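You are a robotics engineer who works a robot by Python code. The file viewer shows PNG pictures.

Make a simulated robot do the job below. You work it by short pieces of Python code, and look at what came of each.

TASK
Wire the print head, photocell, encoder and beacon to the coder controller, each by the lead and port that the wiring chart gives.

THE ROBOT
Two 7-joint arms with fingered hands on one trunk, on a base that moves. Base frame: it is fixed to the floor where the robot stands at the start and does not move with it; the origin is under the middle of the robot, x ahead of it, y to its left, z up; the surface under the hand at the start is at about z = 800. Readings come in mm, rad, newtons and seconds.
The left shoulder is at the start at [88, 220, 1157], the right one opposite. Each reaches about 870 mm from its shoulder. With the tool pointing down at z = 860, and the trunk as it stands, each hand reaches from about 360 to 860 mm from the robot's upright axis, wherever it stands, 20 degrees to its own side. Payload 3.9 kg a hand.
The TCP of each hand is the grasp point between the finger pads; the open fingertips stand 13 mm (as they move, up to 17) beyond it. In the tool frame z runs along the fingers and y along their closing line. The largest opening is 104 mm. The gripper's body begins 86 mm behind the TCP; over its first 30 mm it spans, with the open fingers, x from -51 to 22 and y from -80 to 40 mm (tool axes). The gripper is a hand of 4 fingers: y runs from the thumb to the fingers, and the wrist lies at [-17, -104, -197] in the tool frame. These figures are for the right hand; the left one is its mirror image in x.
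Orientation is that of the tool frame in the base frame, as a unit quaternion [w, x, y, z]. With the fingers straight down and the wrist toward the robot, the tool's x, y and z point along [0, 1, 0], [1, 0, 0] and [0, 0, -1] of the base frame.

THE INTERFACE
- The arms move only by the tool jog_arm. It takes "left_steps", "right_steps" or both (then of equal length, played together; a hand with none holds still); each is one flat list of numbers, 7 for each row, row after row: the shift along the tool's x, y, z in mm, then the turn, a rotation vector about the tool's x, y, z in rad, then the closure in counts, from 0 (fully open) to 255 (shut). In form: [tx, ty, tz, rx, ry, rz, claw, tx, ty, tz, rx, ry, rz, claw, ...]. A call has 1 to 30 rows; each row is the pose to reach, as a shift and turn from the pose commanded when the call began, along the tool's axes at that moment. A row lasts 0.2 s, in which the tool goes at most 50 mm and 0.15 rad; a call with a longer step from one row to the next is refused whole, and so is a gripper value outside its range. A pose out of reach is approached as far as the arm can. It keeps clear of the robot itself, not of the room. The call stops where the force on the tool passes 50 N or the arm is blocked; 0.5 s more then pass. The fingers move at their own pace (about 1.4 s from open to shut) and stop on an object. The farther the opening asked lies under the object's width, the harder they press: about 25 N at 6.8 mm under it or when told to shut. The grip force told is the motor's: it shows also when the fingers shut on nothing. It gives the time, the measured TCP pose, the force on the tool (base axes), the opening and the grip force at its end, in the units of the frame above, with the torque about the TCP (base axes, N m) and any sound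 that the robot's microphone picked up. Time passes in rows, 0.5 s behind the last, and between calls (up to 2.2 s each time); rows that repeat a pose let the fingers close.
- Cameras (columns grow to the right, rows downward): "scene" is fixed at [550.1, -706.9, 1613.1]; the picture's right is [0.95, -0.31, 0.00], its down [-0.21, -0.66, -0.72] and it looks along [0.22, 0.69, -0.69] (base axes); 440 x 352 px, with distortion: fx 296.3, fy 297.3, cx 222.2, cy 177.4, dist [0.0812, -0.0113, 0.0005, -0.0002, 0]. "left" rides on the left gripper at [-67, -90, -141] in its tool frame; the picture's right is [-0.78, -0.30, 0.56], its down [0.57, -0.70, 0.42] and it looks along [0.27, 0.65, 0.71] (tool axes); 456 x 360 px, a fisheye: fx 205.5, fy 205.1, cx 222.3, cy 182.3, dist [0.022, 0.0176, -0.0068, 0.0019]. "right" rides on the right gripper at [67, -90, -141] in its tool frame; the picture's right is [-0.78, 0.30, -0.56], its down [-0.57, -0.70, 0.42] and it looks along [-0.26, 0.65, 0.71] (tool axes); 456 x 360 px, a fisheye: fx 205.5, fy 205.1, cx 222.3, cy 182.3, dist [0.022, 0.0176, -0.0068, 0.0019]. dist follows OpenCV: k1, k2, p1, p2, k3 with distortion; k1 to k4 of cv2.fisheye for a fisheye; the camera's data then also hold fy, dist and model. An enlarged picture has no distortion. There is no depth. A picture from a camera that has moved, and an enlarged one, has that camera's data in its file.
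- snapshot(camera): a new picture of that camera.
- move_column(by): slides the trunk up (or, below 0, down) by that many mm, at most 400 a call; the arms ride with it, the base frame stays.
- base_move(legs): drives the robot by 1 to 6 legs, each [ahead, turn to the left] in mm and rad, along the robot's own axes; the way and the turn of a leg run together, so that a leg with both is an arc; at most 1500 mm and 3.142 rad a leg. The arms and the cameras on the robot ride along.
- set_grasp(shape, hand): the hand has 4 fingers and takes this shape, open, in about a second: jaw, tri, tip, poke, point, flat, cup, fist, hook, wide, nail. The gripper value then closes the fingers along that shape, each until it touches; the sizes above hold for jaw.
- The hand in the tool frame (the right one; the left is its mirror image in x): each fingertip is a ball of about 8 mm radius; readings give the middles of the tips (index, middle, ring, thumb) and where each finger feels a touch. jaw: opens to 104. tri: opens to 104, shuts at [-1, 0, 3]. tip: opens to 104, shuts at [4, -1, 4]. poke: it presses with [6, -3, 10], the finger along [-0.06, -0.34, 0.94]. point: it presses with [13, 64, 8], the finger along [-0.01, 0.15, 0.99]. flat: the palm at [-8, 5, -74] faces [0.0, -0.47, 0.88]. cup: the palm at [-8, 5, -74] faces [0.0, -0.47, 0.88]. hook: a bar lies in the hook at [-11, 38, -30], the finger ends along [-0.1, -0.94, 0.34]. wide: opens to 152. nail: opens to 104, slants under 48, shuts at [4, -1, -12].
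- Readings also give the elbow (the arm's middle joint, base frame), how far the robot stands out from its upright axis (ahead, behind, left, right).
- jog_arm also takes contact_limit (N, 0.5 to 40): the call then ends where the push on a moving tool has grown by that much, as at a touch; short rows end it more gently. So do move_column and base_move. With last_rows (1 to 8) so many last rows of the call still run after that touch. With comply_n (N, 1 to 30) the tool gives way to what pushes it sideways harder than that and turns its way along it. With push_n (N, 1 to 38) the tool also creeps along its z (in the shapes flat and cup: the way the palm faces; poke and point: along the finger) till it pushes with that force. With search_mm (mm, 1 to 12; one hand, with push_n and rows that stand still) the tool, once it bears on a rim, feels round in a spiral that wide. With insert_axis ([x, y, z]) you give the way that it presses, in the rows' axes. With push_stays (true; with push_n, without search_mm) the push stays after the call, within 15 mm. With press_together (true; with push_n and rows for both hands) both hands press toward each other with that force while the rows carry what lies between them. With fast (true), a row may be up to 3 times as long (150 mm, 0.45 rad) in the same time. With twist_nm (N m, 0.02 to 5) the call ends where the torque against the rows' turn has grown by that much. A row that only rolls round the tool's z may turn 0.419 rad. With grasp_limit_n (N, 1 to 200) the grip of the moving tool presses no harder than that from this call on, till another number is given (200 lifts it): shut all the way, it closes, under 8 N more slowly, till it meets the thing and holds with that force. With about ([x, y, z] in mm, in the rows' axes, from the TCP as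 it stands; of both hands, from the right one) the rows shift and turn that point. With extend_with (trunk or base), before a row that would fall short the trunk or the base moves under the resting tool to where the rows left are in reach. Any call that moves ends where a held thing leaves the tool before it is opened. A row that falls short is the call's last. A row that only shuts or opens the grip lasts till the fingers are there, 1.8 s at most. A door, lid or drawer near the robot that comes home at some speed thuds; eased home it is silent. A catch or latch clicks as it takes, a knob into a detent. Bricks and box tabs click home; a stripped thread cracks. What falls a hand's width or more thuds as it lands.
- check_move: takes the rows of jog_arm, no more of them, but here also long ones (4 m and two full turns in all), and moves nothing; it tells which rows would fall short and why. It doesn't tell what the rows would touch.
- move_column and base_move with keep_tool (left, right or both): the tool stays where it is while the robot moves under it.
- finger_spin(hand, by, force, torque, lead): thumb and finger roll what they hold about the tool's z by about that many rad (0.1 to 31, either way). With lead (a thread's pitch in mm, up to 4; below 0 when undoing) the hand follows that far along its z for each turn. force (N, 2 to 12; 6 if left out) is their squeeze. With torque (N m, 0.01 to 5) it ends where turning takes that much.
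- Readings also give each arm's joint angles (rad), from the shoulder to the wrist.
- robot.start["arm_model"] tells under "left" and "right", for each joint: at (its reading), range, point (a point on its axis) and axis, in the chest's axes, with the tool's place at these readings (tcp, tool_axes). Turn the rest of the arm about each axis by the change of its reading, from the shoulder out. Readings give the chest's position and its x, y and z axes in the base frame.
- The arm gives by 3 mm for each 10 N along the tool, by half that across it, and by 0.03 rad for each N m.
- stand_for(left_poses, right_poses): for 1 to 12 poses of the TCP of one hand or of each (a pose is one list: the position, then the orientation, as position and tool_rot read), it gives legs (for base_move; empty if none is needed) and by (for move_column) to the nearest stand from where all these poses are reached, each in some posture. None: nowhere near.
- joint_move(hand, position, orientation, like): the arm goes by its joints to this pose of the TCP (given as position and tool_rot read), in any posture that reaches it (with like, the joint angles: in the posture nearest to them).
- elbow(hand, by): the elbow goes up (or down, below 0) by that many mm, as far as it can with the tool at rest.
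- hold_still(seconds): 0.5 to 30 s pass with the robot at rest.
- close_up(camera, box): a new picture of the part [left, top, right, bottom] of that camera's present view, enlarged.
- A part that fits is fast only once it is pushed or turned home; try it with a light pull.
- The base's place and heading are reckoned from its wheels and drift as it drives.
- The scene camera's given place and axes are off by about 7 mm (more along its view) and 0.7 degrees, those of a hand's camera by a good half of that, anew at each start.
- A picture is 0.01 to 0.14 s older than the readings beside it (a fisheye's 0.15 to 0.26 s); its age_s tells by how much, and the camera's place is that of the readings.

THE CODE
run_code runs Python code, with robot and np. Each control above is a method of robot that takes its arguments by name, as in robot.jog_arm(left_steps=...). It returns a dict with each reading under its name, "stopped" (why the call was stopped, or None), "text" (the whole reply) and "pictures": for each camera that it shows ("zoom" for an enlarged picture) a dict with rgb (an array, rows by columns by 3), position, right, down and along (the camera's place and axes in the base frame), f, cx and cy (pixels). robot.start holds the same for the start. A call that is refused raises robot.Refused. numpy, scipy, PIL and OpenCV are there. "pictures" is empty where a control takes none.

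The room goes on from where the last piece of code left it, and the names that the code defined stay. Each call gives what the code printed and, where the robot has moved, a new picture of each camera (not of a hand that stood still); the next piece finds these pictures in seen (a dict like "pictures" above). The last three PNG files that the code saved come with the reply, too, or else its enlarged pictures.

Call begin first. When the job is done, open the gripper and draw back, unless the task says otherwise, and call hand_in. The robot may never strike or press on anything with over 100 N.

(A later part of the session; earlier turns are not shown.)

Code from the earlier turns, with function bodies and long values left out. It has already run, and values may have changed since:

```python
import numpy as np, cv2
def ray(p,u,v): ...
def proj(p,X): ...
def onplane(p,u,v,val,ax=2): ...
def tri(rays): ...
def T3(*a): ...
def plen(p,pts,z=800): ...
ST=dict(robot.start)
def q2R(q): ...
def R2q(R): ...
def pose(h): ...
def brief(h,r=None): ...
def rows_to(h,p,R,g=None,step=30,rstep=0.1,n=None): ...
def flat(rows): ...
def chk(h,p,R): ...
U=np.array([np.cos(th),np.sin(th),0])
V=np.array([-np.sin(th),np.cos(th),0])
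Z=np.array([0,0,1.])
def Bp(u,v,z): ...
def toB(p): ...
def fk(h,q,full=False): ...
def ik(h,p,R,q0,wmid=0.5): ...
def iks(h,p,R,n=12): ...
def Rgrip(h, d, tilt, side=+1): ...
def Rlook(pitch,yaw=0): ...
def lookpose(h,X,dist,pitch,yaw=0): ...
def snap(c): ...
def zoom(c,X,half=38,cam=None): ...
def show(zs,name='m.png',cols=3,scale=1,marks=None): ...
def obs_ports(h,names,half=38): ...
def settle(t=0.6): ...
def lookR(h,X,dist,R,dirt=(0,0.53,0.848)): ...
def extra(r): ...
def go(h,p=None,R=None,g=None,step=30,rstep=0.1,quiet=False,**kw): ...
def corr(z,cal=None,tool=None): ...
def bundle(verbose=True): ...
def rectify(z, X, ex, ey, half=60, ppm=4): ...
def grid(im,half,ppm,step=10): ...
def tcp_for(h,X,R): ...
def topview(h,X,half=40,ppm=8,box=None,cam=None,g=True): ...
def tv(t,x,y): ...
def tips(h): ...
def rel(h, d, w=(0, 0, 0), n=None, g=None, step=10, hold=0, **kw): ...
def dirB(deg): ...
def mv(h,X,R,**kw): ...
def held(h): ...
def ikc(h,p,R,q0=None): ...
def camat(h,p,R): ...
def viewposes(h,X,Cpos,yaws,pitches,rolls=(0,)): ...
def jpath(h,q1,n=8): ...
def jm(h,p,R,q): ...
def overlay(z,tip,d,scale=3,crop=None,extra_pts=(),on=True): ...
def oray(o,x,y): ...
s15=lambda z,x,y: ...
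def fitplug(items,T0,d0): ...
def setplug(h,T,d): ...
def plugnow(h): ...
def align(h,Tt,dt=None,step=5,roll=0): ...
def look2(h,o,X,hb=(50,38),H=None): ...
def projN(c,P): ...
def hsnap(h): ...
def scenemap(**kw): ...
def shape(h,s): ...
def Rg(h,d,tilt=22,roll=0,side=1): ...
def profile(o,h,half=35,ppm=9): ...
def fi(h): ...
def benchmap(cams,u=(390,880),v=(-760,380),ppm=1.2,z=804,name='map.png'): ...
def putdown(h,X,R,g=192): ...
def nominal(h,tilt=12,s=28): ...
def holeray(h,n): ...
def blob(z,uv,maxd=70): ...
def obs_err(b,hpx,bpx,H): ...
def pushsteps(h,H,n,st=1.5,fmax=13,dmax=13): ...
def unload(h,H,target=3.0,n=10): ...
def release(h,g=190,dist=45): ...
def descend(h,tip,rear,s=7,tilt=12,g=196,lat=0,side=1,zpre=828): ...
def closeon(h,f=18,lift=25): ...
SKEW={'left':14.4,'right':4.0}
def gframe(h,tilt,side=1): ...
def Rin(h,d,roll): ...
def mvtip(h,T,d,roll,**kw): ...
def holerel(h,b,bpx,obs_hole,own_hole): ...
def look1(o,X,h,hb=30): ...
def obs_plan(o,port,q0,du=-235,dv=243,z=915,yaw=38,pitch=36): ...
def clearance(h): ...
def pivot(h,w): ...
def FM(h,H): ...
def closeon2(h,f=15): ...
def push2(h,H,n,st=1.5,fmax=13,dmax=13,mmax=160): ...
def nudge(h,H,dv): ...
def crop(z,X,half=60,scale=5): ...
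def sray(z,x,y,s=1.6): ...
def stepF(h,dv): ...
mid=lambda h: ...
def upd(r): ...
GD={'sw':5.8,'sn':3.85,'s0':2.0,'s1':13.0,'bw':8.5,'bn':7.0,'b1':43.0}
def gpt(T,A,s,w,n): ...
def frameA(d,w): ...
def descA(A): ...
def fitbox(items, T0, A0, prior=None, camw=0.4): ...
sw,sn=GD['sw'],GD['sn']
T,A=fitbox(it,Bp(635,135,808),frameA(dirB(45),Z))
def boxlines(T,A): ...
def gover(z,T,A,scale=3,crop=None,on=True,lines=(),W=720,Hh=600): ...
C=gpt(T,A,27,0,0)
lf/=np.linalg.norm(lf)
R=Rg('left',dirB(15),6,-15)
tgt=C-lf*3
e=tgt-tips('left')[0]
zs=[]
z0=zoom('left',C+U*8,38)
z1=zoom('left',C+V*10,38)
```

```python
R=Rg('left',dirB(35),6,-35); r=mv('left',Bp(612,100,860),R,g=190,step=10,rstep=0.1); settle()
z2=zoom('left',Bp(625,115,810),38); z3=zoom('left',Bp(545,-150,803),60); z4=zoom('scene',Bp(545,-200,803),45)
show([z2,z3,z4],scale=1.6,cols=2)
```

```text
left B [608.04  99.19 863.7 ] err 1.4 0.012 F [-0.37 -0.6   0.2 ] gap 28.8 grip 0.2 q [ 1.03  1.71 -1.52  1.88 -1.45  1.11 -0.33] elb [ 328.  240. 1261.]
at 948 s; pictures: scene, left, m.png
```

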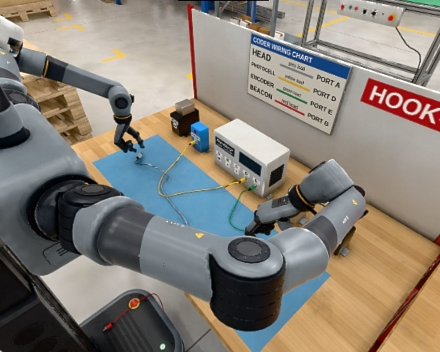

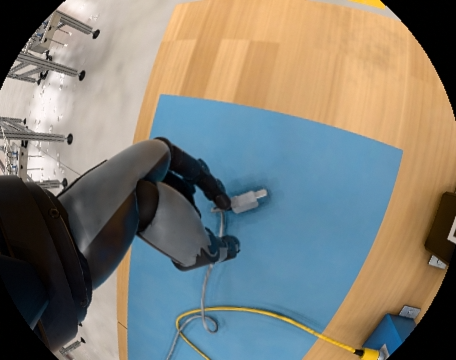

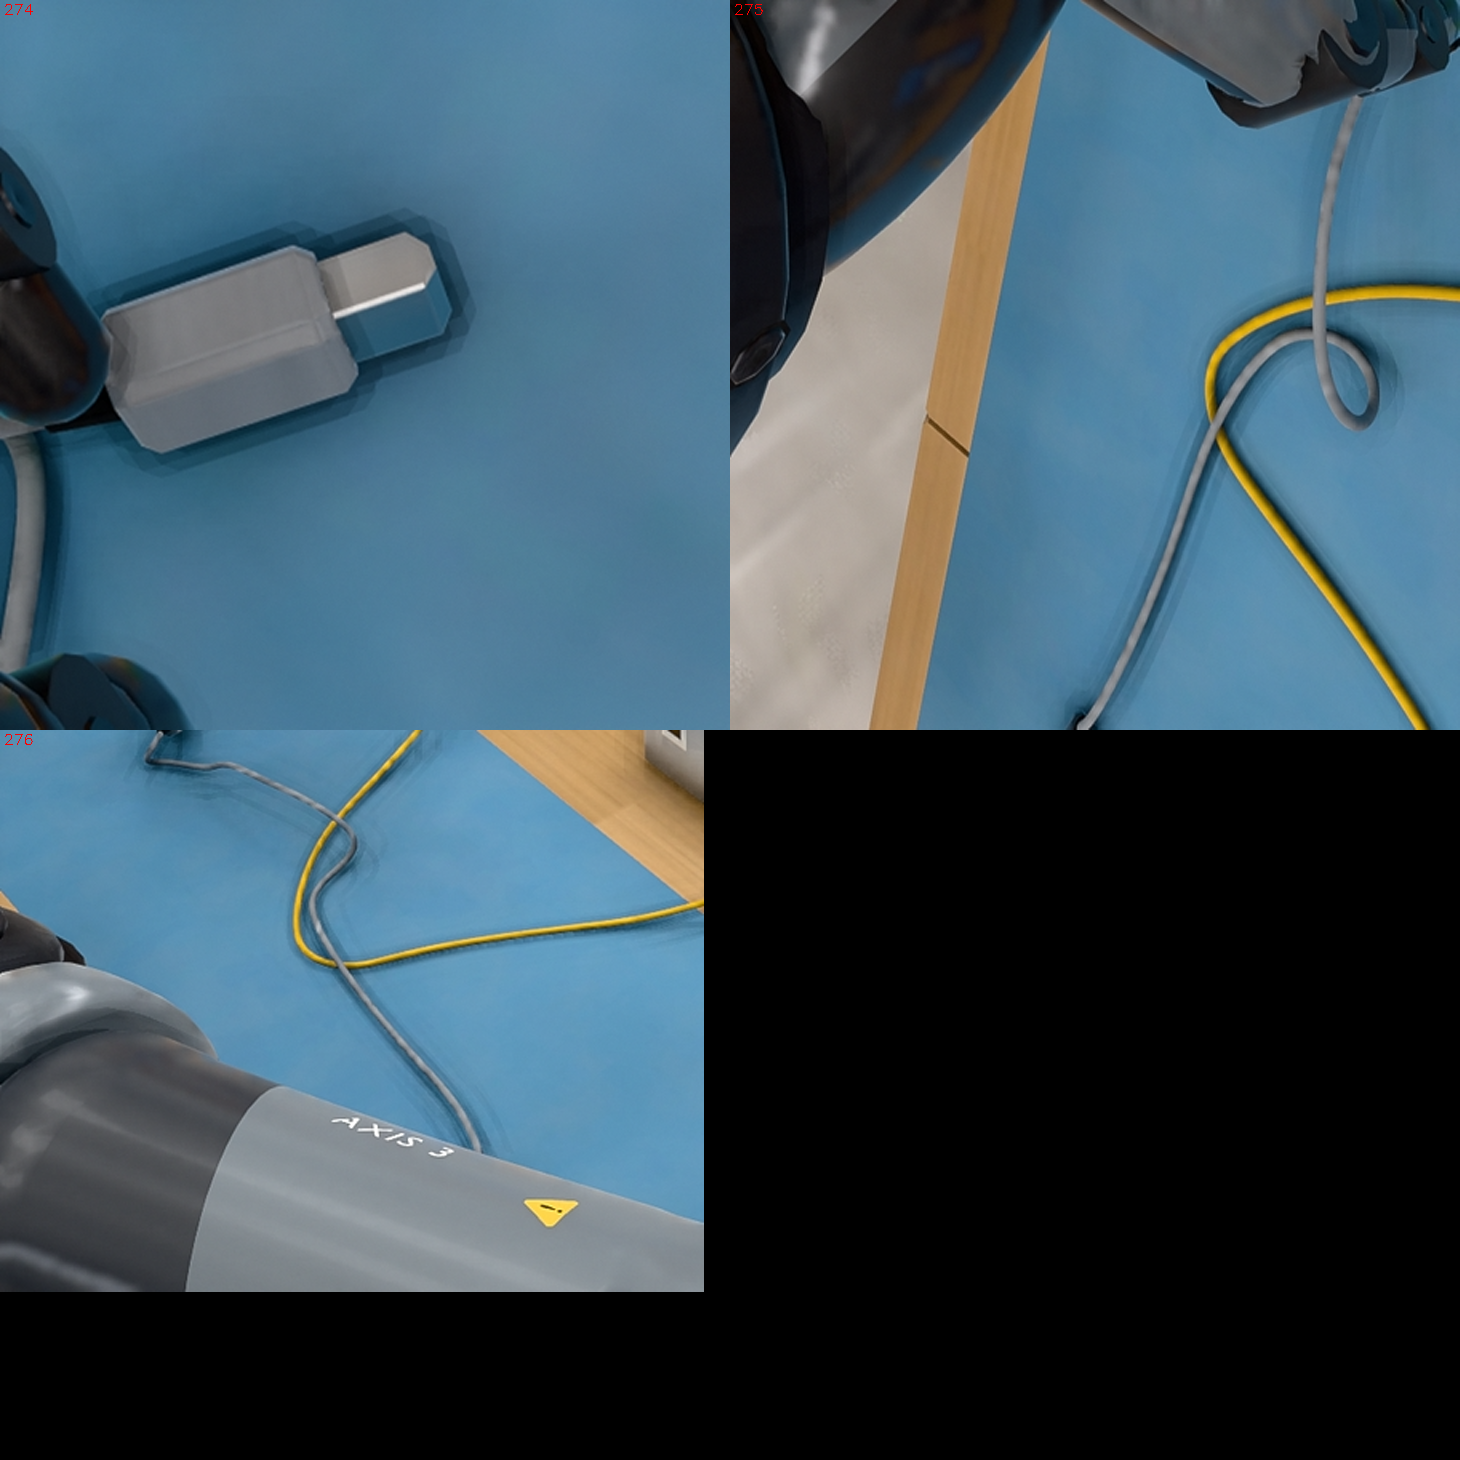

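```python
it=[(sray(z2,x,y),c,0) for (x,y),c in[((426,285),(2,sw,sn)),((333,316),(13,sw,sn)),((405,233),(2,sw,-sn)),((316,262),(13,sw,-sn)),((446,331),(2,-sw,sn)),((357,365),(13,-sw,sn))]]
it+=[(sray(z1,x-730,y),c,1) for (x,y),c in[((1183,228),(2,sw,sn)),((1217,293),(2,-sw,sn)),((1102,292),(13,sw,sn)),((1153,355),(13,-sw,sn)),((1156,210),(2,sw,-sn))]]
T,A=fitbox(it,T,A); GD['b1']=41.5; GD['bn']=6.8; GD['bw']=8.7
show([gover(z1,T,A,2.5),gover(z2,T,A,2.5)]); print(toB(gpt(T,A,28,0,0)))
```

```text
tip [633.97 128.69 807.52] yaw 39.3 pitch -10.9 w-lean(left+) 34.1 res [0.21 0.38 0.18 0.47 0.25 0.41 0.77 1.21 0.62 0.31 0.4 ] camoff [-0.18  0.25  0.27]
[612.69 111.28 812.83]
at 948 s; pictures: m.png
```

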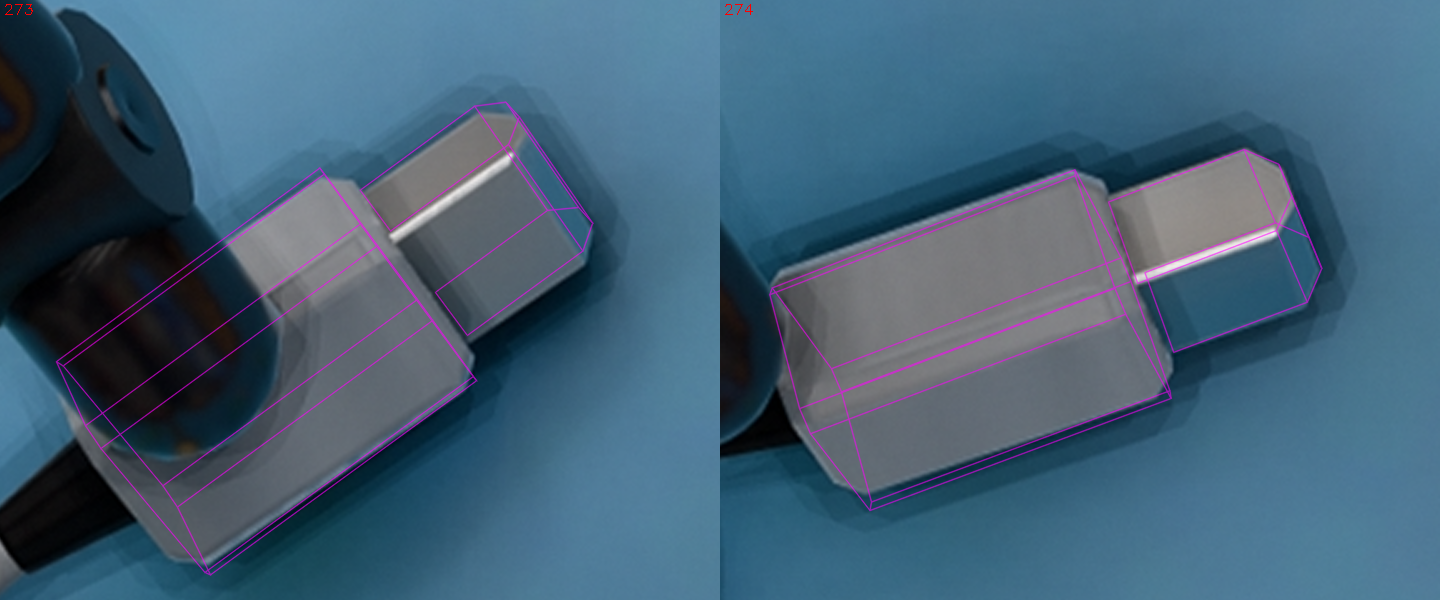

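```python
SKEW['left']=12
G=gpt(T,A,29,0,0); R=Rg('left',A[:,0],0,-20); print(toB(G))
r=go('left',tcp_for('left',G+Z*30,R),R,g=196,step=10); settle()
e=G+Z*12-mid('left'); r=rel('left',e,step=5,hold=2,contact_limit=3)
e=G+Z*2.5-mid('left'); r=rel('left',e,step=1.2,contact_limit=2); settle(); print([toB(x) for x in tips('left')],toB(ST['left_mean force'])); fi('left')
z1=zoom('left',G,45)
r=rel('left',[0,0,0],n=1,g=255,hold=3,grasp_limit_n=5); fi('left')
r=rel('left',Z*20,n=6,hold=1); r=rel('left',[0,0,0],n=1,g=255,hold=3,grasp_limit_n=9); fi('left')
show([z1,zoom('left',mid('left'),45)],scale=1.5)
```

```text
[611.93 110.66 813.02]
left B [607.35 107.97 846.3 ] err 1.9 0.005 F [ 0.18 -0.84  0.4 ] gap 26.2 grip 0.1 q [ 1.12  1.45 -1.6   1.56 -1.37  1.47 -0.48] elb [ 396.  222. 1232.]  
left B [609.92 109.91 830.5 ] F [ 0.83 -1.12  0.1 ] gap 26.2 grip 0.0  
left B [609.75 109.77 820.8 ] F [ 0.29 -0.34  2.6 ] gap 22.8 grip 0.0 stopped in row 9 (left hand): the force on the tool changed by as much as was asked; the commanded pose now lies on the row's line, as far along as the tool got ["stopped in row 9 (left hand): the force on the tool changed by as much as was asked; the commanded pose now lies on the row's line, as far along as the tool got"]
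[array([599.99, 124.77, 809.22]), array([625.49,  96.48, 822.12])] [-0.41  0.18  1.46]
   tips [-8.3, 19.3, 4.6] [0.6, -19.9, 4.0] touch [[-13.6, 19.5, 13.2], None, None, None]
left B [609.42 110.78 818.7 ] F [-0.2  -0.46  0.9 ] gap 11.2 grip 5.2  
   tips [-8.0, 11.2, 4.8] [1.4, -15.2, 2.2] touch [[-5.2, 6.1, 3.0], None, None, [-2.6, -9.6, 3.7]]
left B [609.04 109.64 838.9 ] F [ 0.3  0.2 -0.7] gap 11.2 grip 5.7  
left B [609.   109.55 838.8 ] F [-0.67 -0.04 -0.5 ] gap 11.1 grip 8.7  
   tips [-8.0, 11.2, 4.8] [0.1, -14.3, 3.5] touch [[-5.9, 6.0, 3.4], None, None, [-2.4, -7.6, 4.1]]
at 960 s; pictures: scene, left, m.png
```

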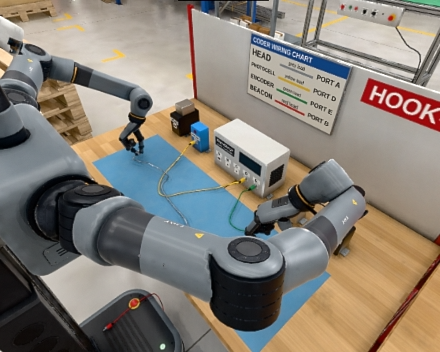

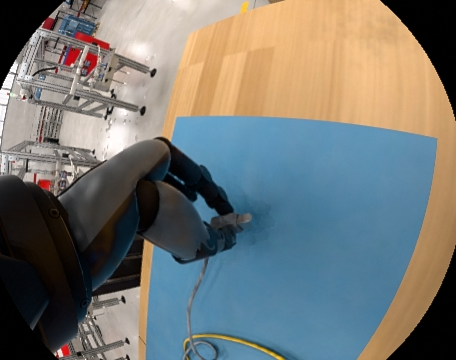

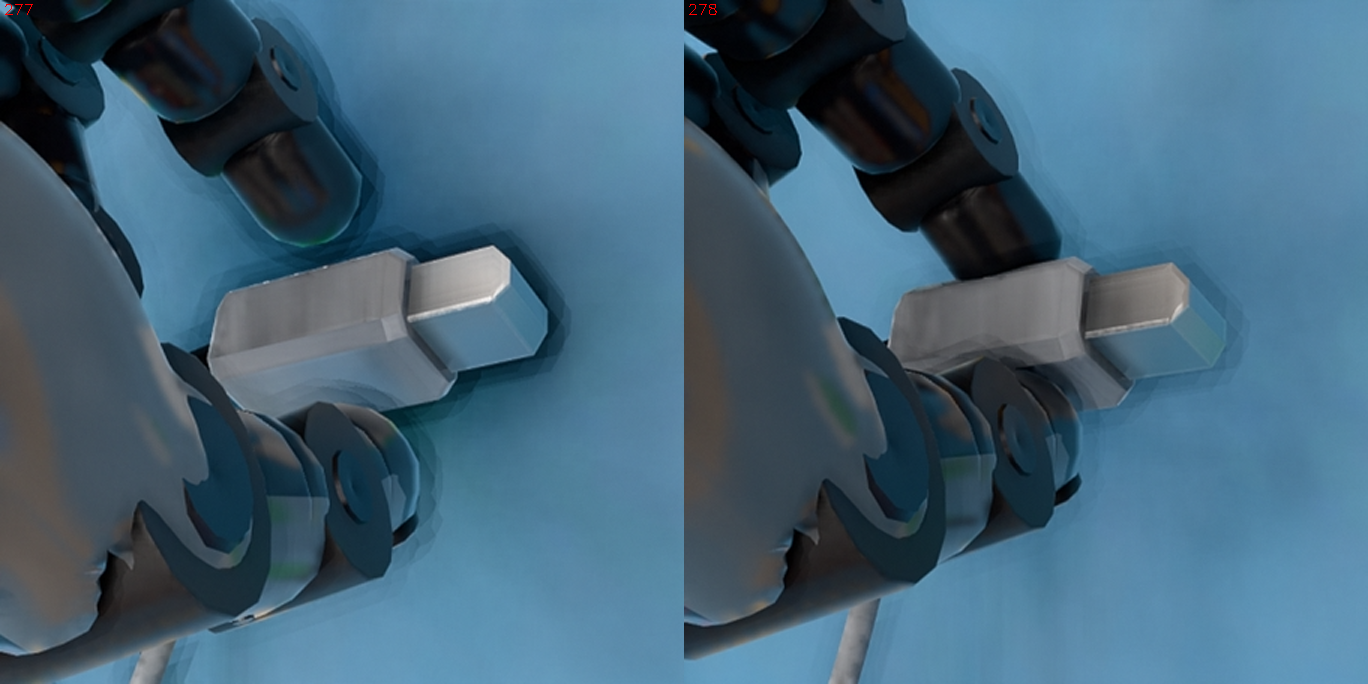

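```python
SKEW['left']=15
def plan(h,wps,dz=0,tilt=0):
    q=np.array(ST[h+'_joint angles'])
    for X,yaw,ro in wps:
        R=Rg(h,dirB(yaw),tilt,ro); p=tcp_for(h,Bp(*X),R)-Z*dz; q,e,m=ik(h,p,R,q); J=fk(h,q,True)[2]; print(X,yaw,ro,q,'%.1f %.2f'%(e,m),'elb',toB(J[3]).round(),'wr',toB(J[5]).round())
plan('left',[((620,80,950),60,-50),((640,-50,1080),70,-80),((640,-200,1200),70,-90),((620,-280,1220),70,-90)])
plan('left',[((620,80,950),50,-50),((640,-50,1080),50,-80),((640,-200,1200),50,-90),((620,-280,1220),50,-90)])
```

```text
(620, 80, 950) 60 -50 [ 0.43  1.99 -0.85  2.04 -1.08  0.92 -0.23] 0.0 0.47 elb [ 268.  233. 1311.] wr [ 558.  126. 1162.]
(640, -50, 1080) 70 -80 [ 0.96  2.15 -1.08  2.47 -1.27  0.46  0.34] 0.0 0.04 elb [ 228.  219. 1338.] wr [ 481.   17. 1226.]
(640, -200, 1200) 70 -90 [ 1.23  1.43 -0.65  2.44 -1.78  1.14  1.21] 0.0 0.07 elb [ 407.  211. 1270.] wr [ 459. -125. 1313.]
(620, -280, 1220) 70 -90 [ 1.77  1.16 -1.05  2.35 -1.82  1.21  1.52] 0.0 0.17 elb [ 470.  136. 1342.] wr [ 439. -205. 1333.]
(620, 80, 950) 50 -50 [ 0.41  1.97 -0.82  1.99 -1.06  0.98 -0.44] 0.0 0.52 elb [ 271.  235. 1305.] wr [ 567.  136. 1162.]
(640, -50, 1080) 50 -80 [ 1.19  2.13 -1.47  2.36 -0.79  0.59 -0.55] 0.0 0.15 elb [ 224.  226. 1322.] wr [ 513.   68. 1226.]
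(640, -200, 1200) 50 -90 [ 1.06  1.7  -0.69  2.37 -1.28  0.73  0.45] 0.0 0.14 elb [ 336.  234. 1285.] wr [ 496.  -68. 1313.]
(620, -280, 1220) 50 -90 [ 1.34  1.29 -0.76  2.33 -1.6   1.    0.9 ] 0.0 0.18 elb [ 443.  187. 1271.] wr [ 476. -148. 1333.]
at 960 s; pictures: none, as the robot has not moved
```

```python
for X,yaw,ro in [((625,70,930),50,-50),((645,-60,1040),52,-75),((630,-260,1120),55,-88)]:
    r=mv('left',Bp(*X),Rg('left',dirB(yaw),0,ro),step=18,rstep=0.08)
    if not r['ok']: break
settle(); z=zoom('scene',Bp(560,-280,950),80); show([z,zoom('left',mid('left'),45)],scale=1.6)
```

```text
left B [620.78  68.49 932.6 ] err 0.3 0.004 F [ 0.18 -0.08  0.3 ] gap 11.1 grip 9.3 q [ 1.04  1.9  -1.48  2.   -1.15  0.96 -0.39] elb [ 285.  240. 1292.]  
left B [ 641.05  -61.4  1043.6 ] err 2.6 0.005 F [-0.01  0.22 -0.1 ] gap 11.0 grip 9.0 q [ 1.09  2.   -1.37  2.32 -1.01  0.59 -0.28] elb [ 259.  235. 1312.]  
left B [ 624.87 -260.86 1120.2 ] err 0.7 0.003 F [ 0.12  0.28 -0.2 ] gap 10.1 grip 9.2 q [ 1.47  1.38 -1.19  2.44 -1.9   0.79  1.14] elb [ 429.  191. 1289.]
at 968 s; pictures: scene, left, m.png
```

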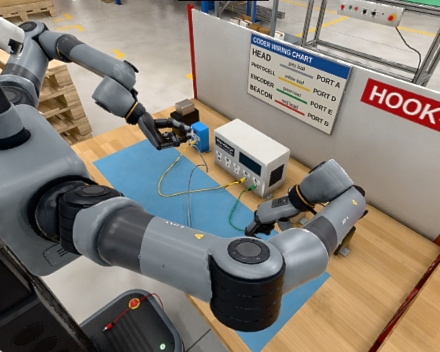

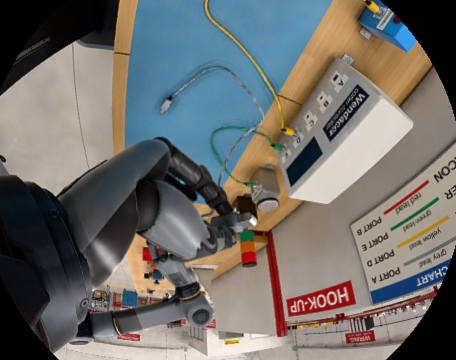

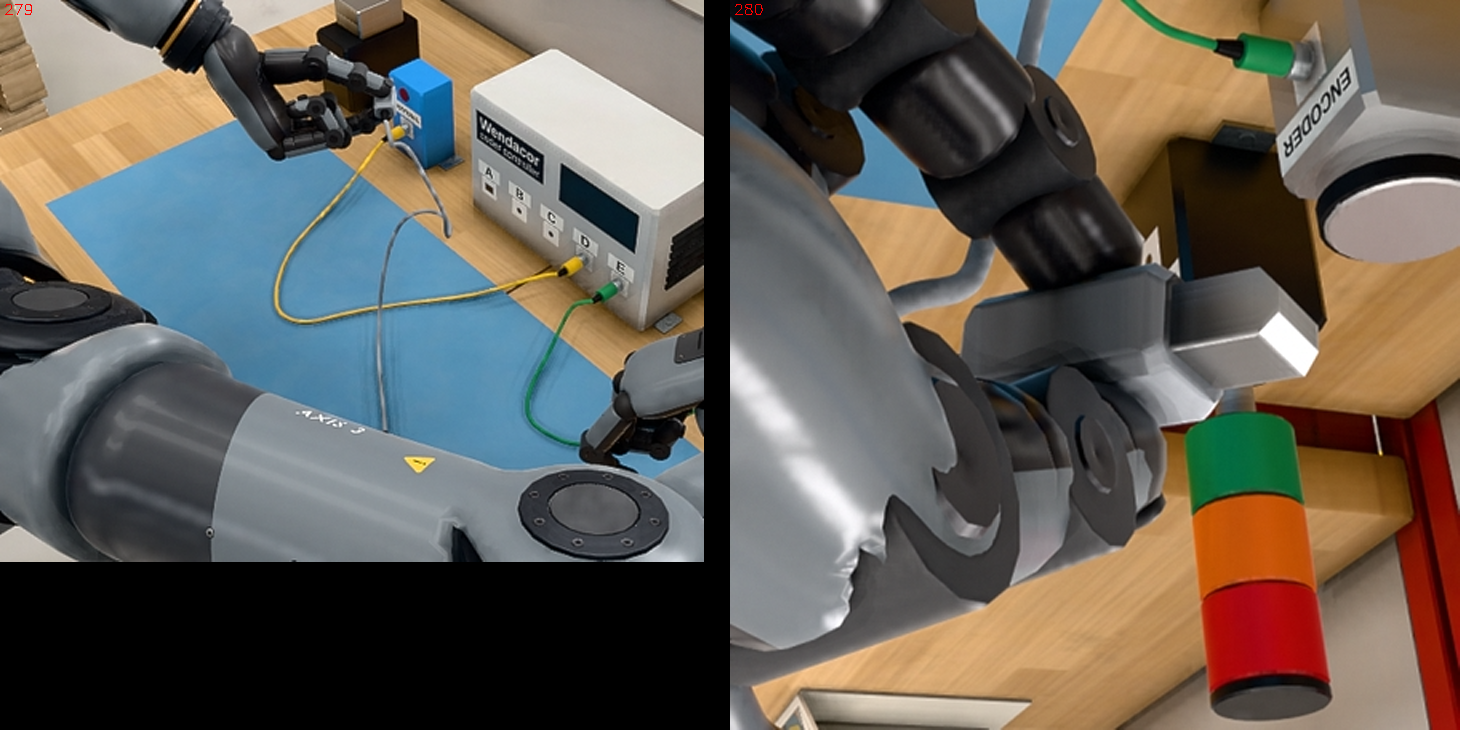

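```python
print(ST['trunk travel left (down, up)'])
r=upd(robot.move_column(by=130)); c1=hsnap('left')
r=upd(robot.move_column(by=120)); settle(1.5); print(toB(pose('left')[0]),ST['trunk travel left (down, up)'])
c2=hsnap('left'); z=zoom('scene',Bp(600,-290,1080),110); show([c1,c2,z],scale=1.3)
```

```text
[-658.0, 282.0]
[ 624.99 -261.34 1370.  ] [-908.0, 32.0]
at 975 s; pictures: scene, right, left, m.png
```

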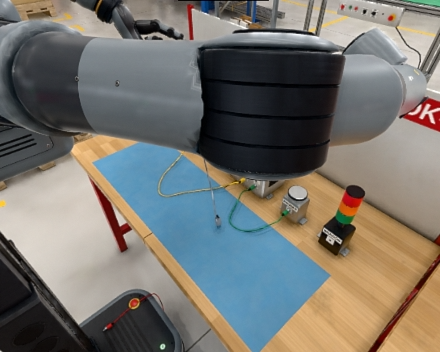

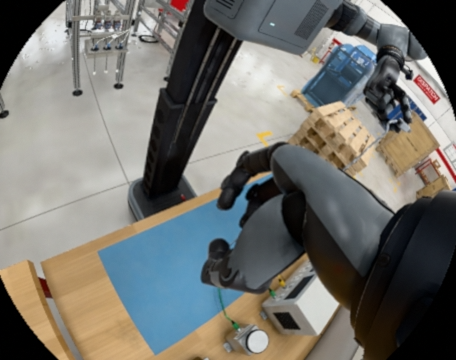

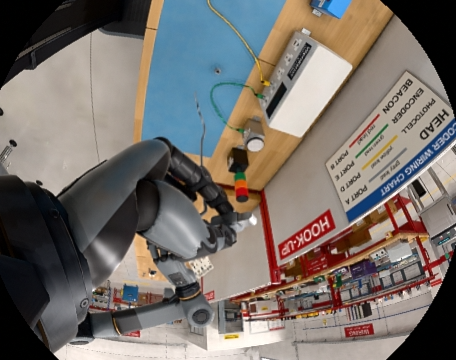

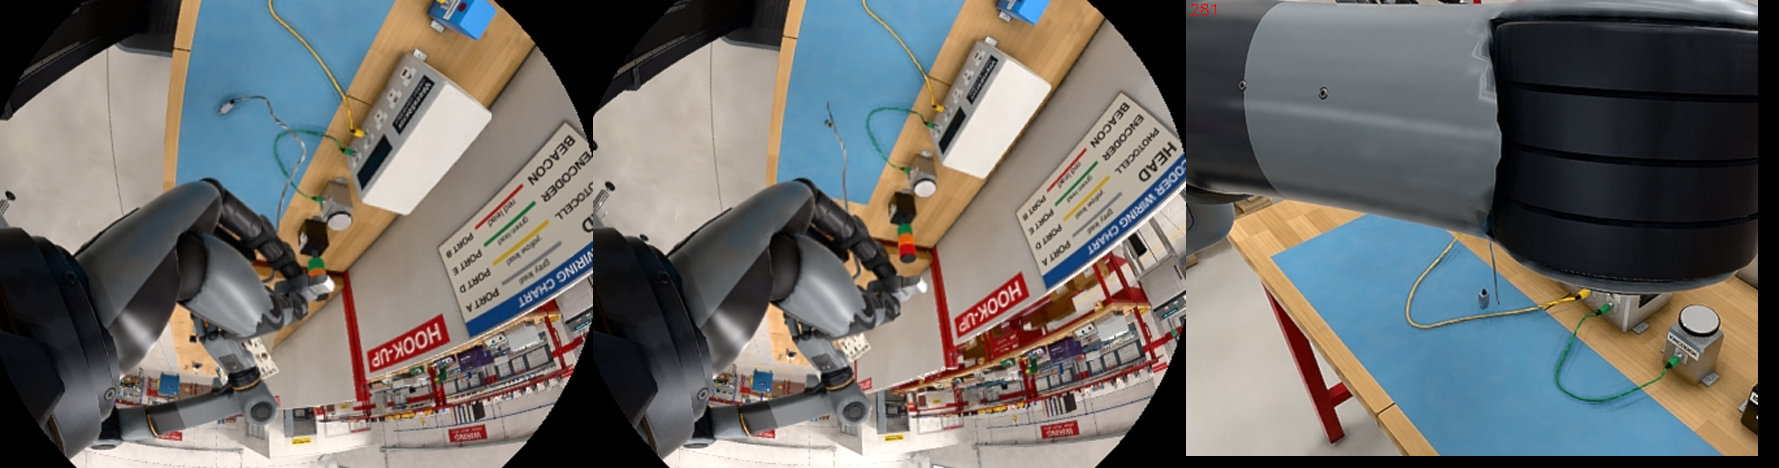

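```python
r=upd(robot.hold_still(seconds=12)); zs=[]
for i in range(3):
    zs.append(zoom('scene',Bp(600,-290,860),40)); r=upd(robot.hold_still(seconds=0.6))
zs.append(zoom('left',Bp(600,-290,900),50))
show(zs,cols=4)
```

```text
at 996 s; pictures: scene, m.png
```

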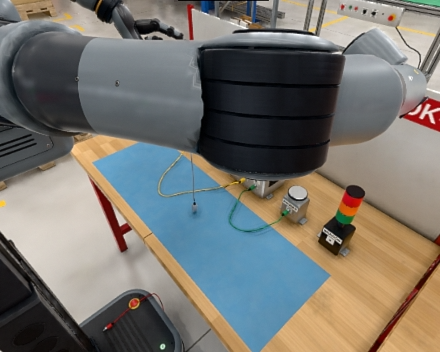

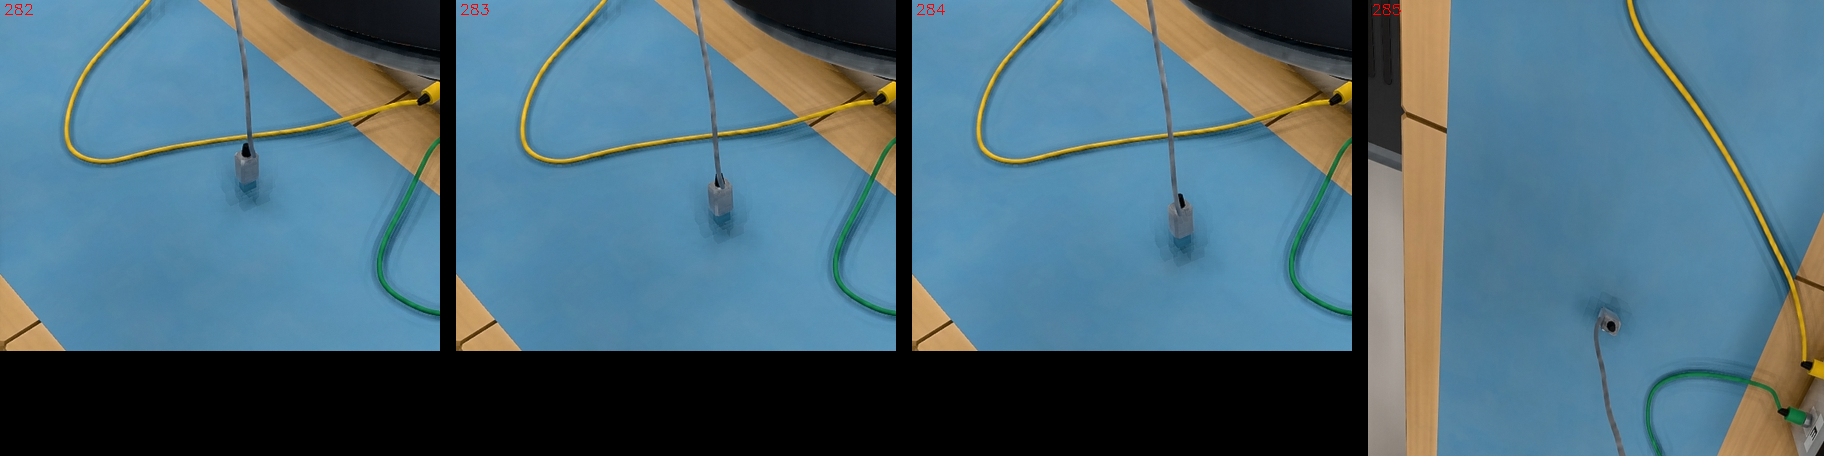

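```python
plan('left',[((620,-340,1370),60,-88),((620,-330,1345),60,-88),((615,-270,1300),62,-88),((615,-170,1210),66,-88)])
r=mv('left',Bp(620,-340,1372),Rg('left',dirB(60),0,-88),step=3.5,rstep=0.03)
r=upd(robot.hold_still(seconds=10))
r=rel('left',-Z*22,step=2); settle(1.5); z1=zoom('scene',Bp(600,-350,830),37)
r=mv('left',Bp(620,-270,1315),Rg('left',dirB(62),0,-88),step=7,rstep=0.03); settle(1); z2=zoom('scene',Bp(600,-350,830),37)
show([z1,z2],scale=1.5)
```

```text
(620, -340, 1370) 60 -88 [ 1.74  0.96 -1.32  2.32 -2.09  1.01  1.59] 0.0 0.19 elb [ 511.   92. 1571.] wr [ 459. -237. 1490.]
(620, -330, 1345) 60 -88 [ 1.65  0.97 -1.31  2.36 -2.18  1.02  1.6 ] 0.0 0.16 elb [ 513.  102. 1547.] wr [ 459. -227. 1465.]
(615, -270, 1300) 62 -88 [ 1.16  1.12 -1.08  2.5  -2.35  1.08  1.41] 0.0 0.02 elb [ 471.  169. 1453.] wr [ 450. -172. 1420.]
(615, -170, 1210) 66 -88 [ 0.01  1.12 -0.41  2.5  -2.48  0.89  0.77] 0.0 0.02 elb [ 277.  217. 1318.] wr [ 444.  -84. 1330.]
left B [ 616.66 -343.72 1372.7 ] err 2.3 0.006 F [-0.21  0.53 -0.1 ] gap 11.1 grip 9.3 q [ 1.58  0.93 -1.18  2.32 -2.11  1.11  1.51] elb [ 520.  100. 1533.]  
left B [ 614.74 -342.36 1350.2 ] F [-0.51 -1.19 -1.2 ] gap 11.5 grip 8.5  
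left B [ 616.4  -272.24 1315.5 ] err 1.2 0.009 F [-0.22  0.75 -0.3 ] gap 11.7 grip 9.2 q [ 1.42  1.18 -1.26  2.49 -2.29  0.99  1.52] elb [ 475.  159. 1511.]
at 1023 s; pictures: scene, left, m.png
```

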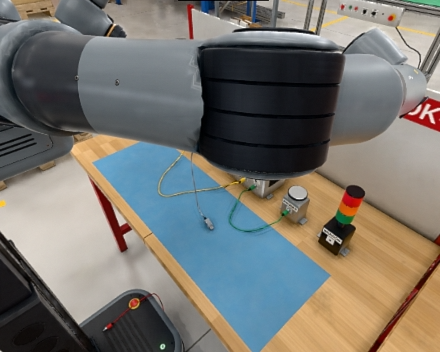

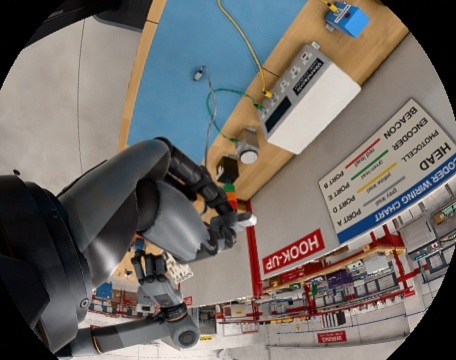

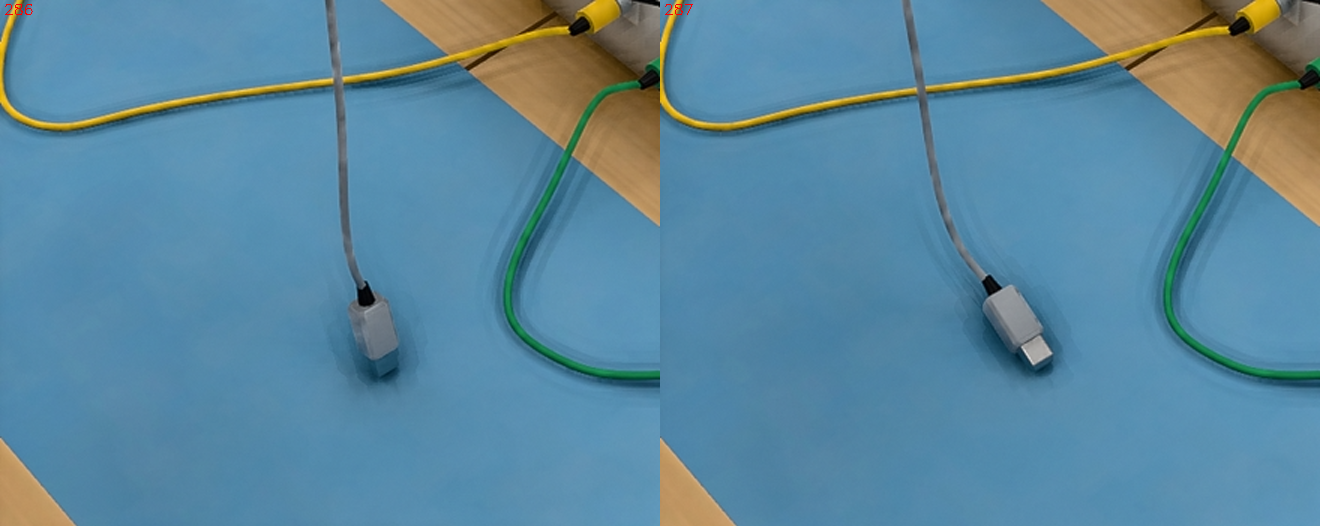

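```python
v=-270
for i in range(5):
    v+=48; zc=held('left')[2]
    r=mv('left',Bp(660,v,zc),Rg('left',dirB(64),0,-88),step=12,rstep=0.05,quiet=True)
    if not r['ok']: break
    r=upd(robot.move_column(by=-50)); print(toB(held('left')),ST['left_joint angles'])
plan('left',[((660,60,985),68,-85),((650,140,905),70,-78),((640,200,850),72,-66),((640,200,822),72,-64)])
```

```text
[ 660.86 -221.08 1265.33] [1.388, 1.374, -1.302, 2.435, -2.203, 0.798, 1.358]
[ 655.79 -173.   1217.34] [1.351, 1.599, -1.335, 2.473, -2.098, 0.632, 1.187]
[ 662.02 -126.5  1166.72] [1.326, 1.798, -1.419, 2.449, -1.89, 0.454, 0.874]
[ 660.08  -77.66 1116.52] [1.271, 1.986, -1.52, 2.423, -1.485, 0.307, 0.326]
[ 660.53  -30.98 1066.25] [1.285, 2.126, -1.703, 2.405, -0.991, 0.255, -0.332]
(660, 60, 985) 68 -85 [ 1.23  2.11 -2.02  2.33 -0.17  0.12 -1.37] 0.0 0.18 elb [ 221.  232. 1309.] wr [ 492.  137. 1115.]
(650, 140, 905) 70 -78 [ 0.54  2.01 -1.47  2.18  0.38  0.17 -1.86] 0.0 0.34 elb [ 254.  236. 1307.] wr [ 496.  206. 1056.]
(640, 200, 850) 72 -66 [ 0.05  1.86 -0.94  1.79 -0.45  0.4  -1.01] 0.0 0.70 elb [ 266.  246. 1270.] wr [ 517.  249. 1033.]
(640, 200, 822) 72 -64 [ 0.05  1.76 -0.92  1.7  -0.65  0.45 -0.86] 0.0 0.81 elb [ 268.  251. 1241.] wr [ 523.  247. 1009.]
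at 1039 s; pictures: scene, right, left
```

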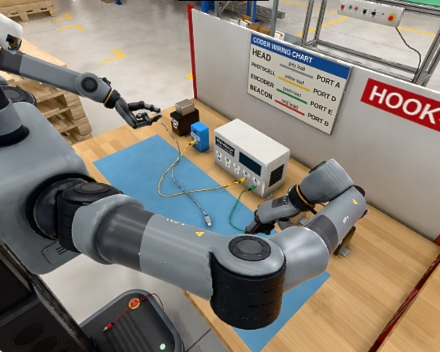

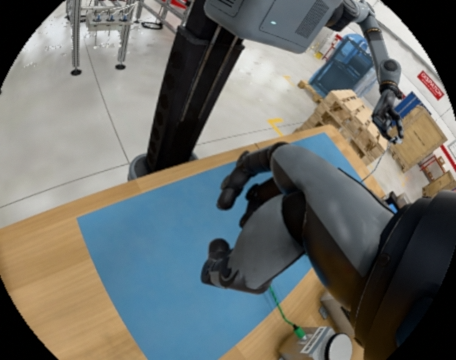

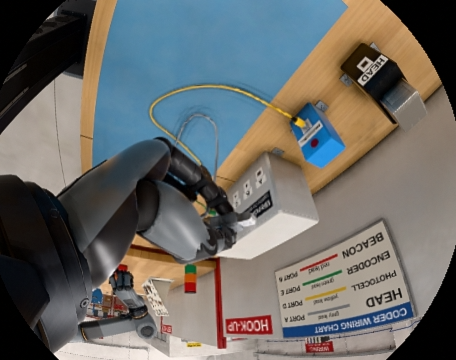

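```python
for X,yaw,ro in [((660,50,985),66,-70),((655,120,905),68,-66),((650,165,850),70,-66)]:
    r=mv('left',Bp(*X),Rg('left',dirB(yaw),0,ro),step=14,rstep=0.05)
    if not r['ok']: break
settle()
r=rel('left',-Z*15+V*5,step=4,contact_limit=3)
r=rel('left',-Z*20,step=1.2,contact_limit=2); settle(); fi('left'); print([toB(x) for x in tips('left')],toB(ST['left_mean force']))
show([zoom('left',mid('left'),45),zoom('scene',Bp(600,-100,803),80)],scale=1.6)
```

```text
left B [655.77  48.59 988.1 ] err 2.0 0.004 F [-0.64 -0.49  0.  ] gap 11.0 grip 9.3 q [ 1.18  2.04 -1.67  2.16 -1.04  0.54 -0.29] elb [ 246.  235. 1309.]  
left B [650.23 116.9  902.9 ] err 3.8 0.004 F [ 0.12 -0.49  0.3 ] gap 11.0 grip 8.8 q [ 1.06  1.94 -1.8   1.97 -0.82  0.44 -0.63] elb [ 270.  242. 1294.]  
left B [646.71 163.01 853.7 ] err 2.4 0.002 F [ 0.91 -0.17 -0.1 ] gap 11.0 grip 9.1 q [ 0.94  1.85 -1.85  1.85 -0.5   0.35 -0.98] elb [ 285.  242. 1275.]  
left B [647.   166.48 838.  ] F [ 0.3  -0.56 -0.4 ] gap 11.0 grip 8.5  
left B [647.03 166.03 822.7 ] F [0.39 0.92 1.4 ] gap 10.6 grip 9.5 stopped in row 16 (left hand): the force on the tool changed by as much as was asked; the commanded pose now lies on the row's line, as far along as the tool got ["stopped in row 16 (left hand): the force on the tool changed by as much as was asked; the commanded pose now lies on the row's line, as far along as the tool got"]
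   tips [-8.2, 10.3, 3.7] [0.1, -13.6, 3.0] touch [[-6.4, 5.3, 2.9], None, None, [-2.8, -7.5, 3.4]]
[array([647.06, 171.54, 810.3 ]), array([656.32, 166.25, 833.25])] [ 0.17 -0.13  1.14]
at 1051 s; pictures: scene, left, m.png
```

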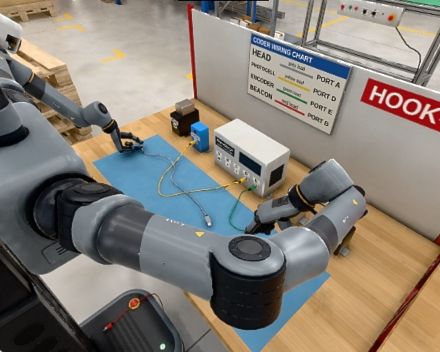

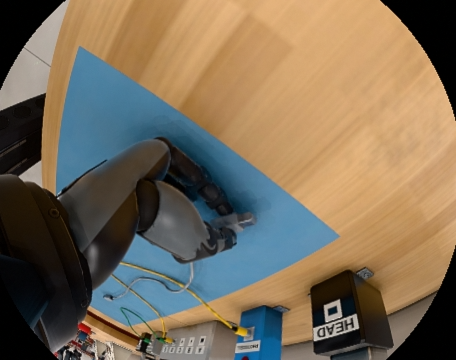

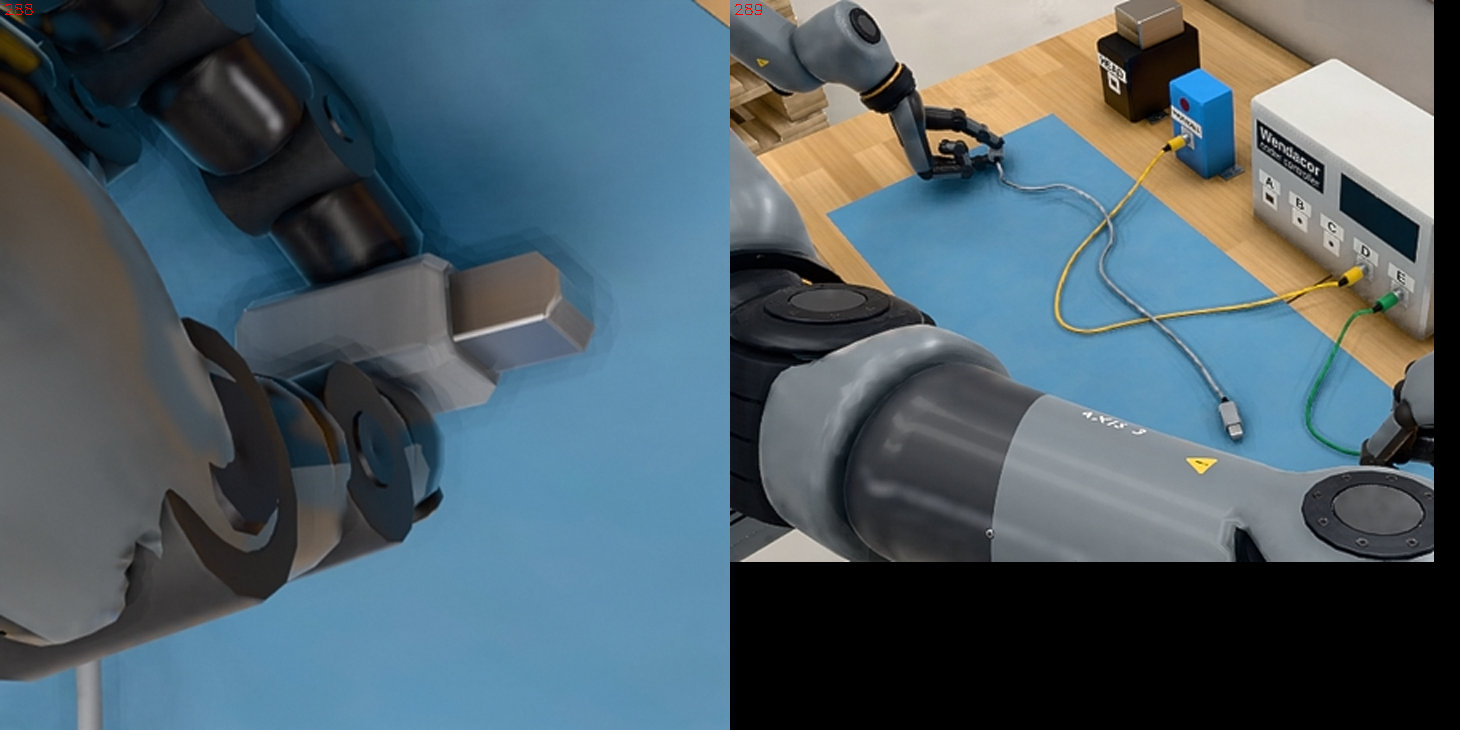

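```python
X=mid('left'); X[2]=808
r=rel('left',Z*2.5,n=1,g=212,hold=3); fi('left'); z1=zoom('left',X,45)
r=rel('left',dirB(160)*16+Z*1,step=2,contact_limit=4); z2=zoom('left',X,45)
r=rel('left',dirB(160)*14+Z*8,step=3,contact_limit=4); r=rel('left',Z*25,step=10)
r=mv('left',Bp(640,135,862),Rg('left',dirB(65),6,-15),step=12,rstep=0.1); settle(); z3=zoom('left',X,45)
show([z1,z2,z3],scale=1.1)
```

```text
left B [648.3  166.47 825.8 ] F [ 0.46 -0.2   3.3 ] gap 17.9 grip 0.1  
   tips [-8.2, 13.2, 2.5] [-0.4, -17.5, 3.1] touch [[-11.4, 30.7, -5.7], None, None, None]
left B [632.   171.83 826.4 ] F [0.71 0.13 2.  ] gap 17.1 grip 0.1  
left B [618.65 177.76 834.9 ] F [ 0.42 -0.29 -0.4 ] gap 18.1 grip 0.0  
left B [619.39 175.92 860.2 ] F [-0.08 -0.18  0.1 ] gap 18.1 grip 0.0  
left B [637.56 132.01 864.7 ] err 0.9 0.002 F [-0.35 -0.83 -0.7 ] gap 17.5 grip 0.1 q [ 1.21  1.42 -1.65  1.52 -1.39  1.46  0.12] elb [ 408.  212. 1239.]
at 1061 s; pictures: scene, left, m.png
```

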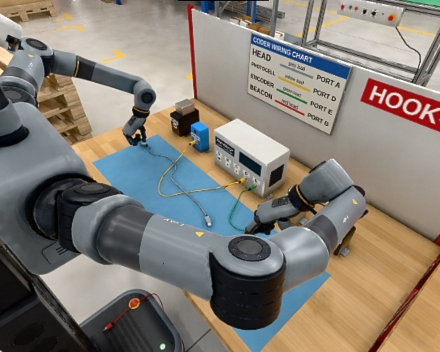

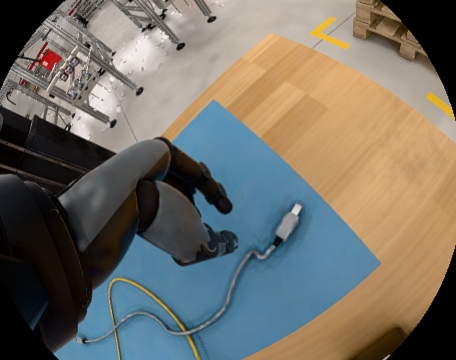

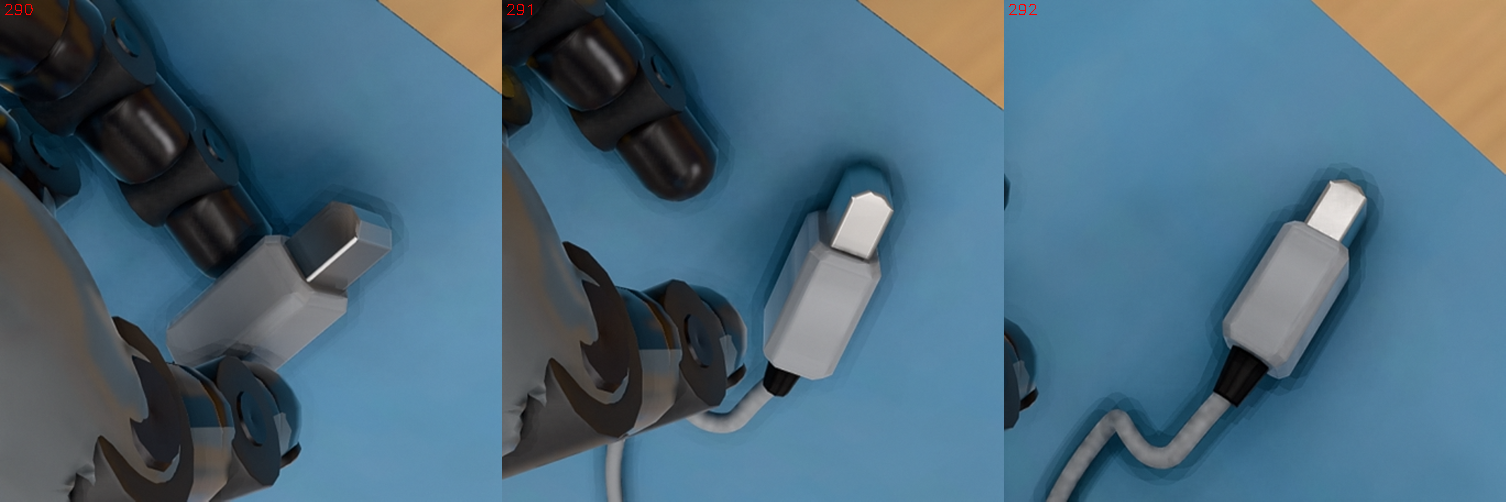

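```python
r=rel('left',Z*60,step=15); r=shape('left','nail'); SKEW['left']=3
plan('left',[((620,0,930),10,0),((610,-150,930),-50,0),((610,-300,900),-100,0),((595,-365,809),-105,0)],tilt=12)
for X,yaw in [((620,0,930),10),((615,-150,930),-50),((615,-325,880),-103)]:
    r=mv('left',Bp(*X),Rg('left',dirB(yaw),12,0),g=190,step=25,rstep=0.1)
    if not r['ok']: break
settle(); t=topview('left',Bp(590,-375,807),45,8); show([t])
```

```text
left B [637.21 132.71 925.5 ] F [-0.47  0.42 -0.3 ] gap 17.5 grip 0.1  
(620, 0, 930) 10 0 [ 1.72  1.11 -1.99  2.   -1.79  1.61 -0.09] 0.0 0.40 elb [ 487.  136. 1308.] wr [ 588. -119. 1103.]
(610, -150, 930) -50 0 [ 1.87  0.87 -1.99  2.25 -2.15  1.36 -0.45] 0.0 0.26 elb [ 520.   68. 1337.] wr [ 491. -182. 1103.]
(610, -300, 900) -100 0 [ 1.65  0.74 -1.79  2.11 -2.44  1.02 -1.11] 0.0 0.41 elb [ 545.   47. 1275.] wr [ 509. -229. 1073.]
(595, -365, 809) -105 0 [ 1.51  0.41 -1.84  1.83 -2.61  0.99 -1.05] 0.0 0.25 elb [ 562.  -29. 1203.] wr [ 501. -286.  982.]
left B [616.89   0.52 915.9 ] err 1.7 0.007 F [ 0.56  0.3  -0.4 ] gap 27.2 grip 0.1 q [ 1.46  1.18 -1.69  2.02 -1.91  1.77 -0.14] elb [ 476.  165. 1262.]  
left B [ 615.99 -148.04  916.3 ] err 1.0 0.008 F [-0.33  0.25  0.7 ] gap 27.2 grip 0.0 q [ 1.59  0.98 -1.74  2.25 -2.26  1.53 -0.61] elb [ 515.  112. 1279.]  
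left B [ 616.86 -323.46  868.7 ] err 2.0 0.007 F [-0.41  0.07 -0.3 ] gap 27.2 grip 0.0 q [ 1.61  0.65 -1.78  2.01 -2.48  0.98 -1.14] elb [ 555.   30. 1253.]
at 1074 s; pictures: scene, left, m.png
```

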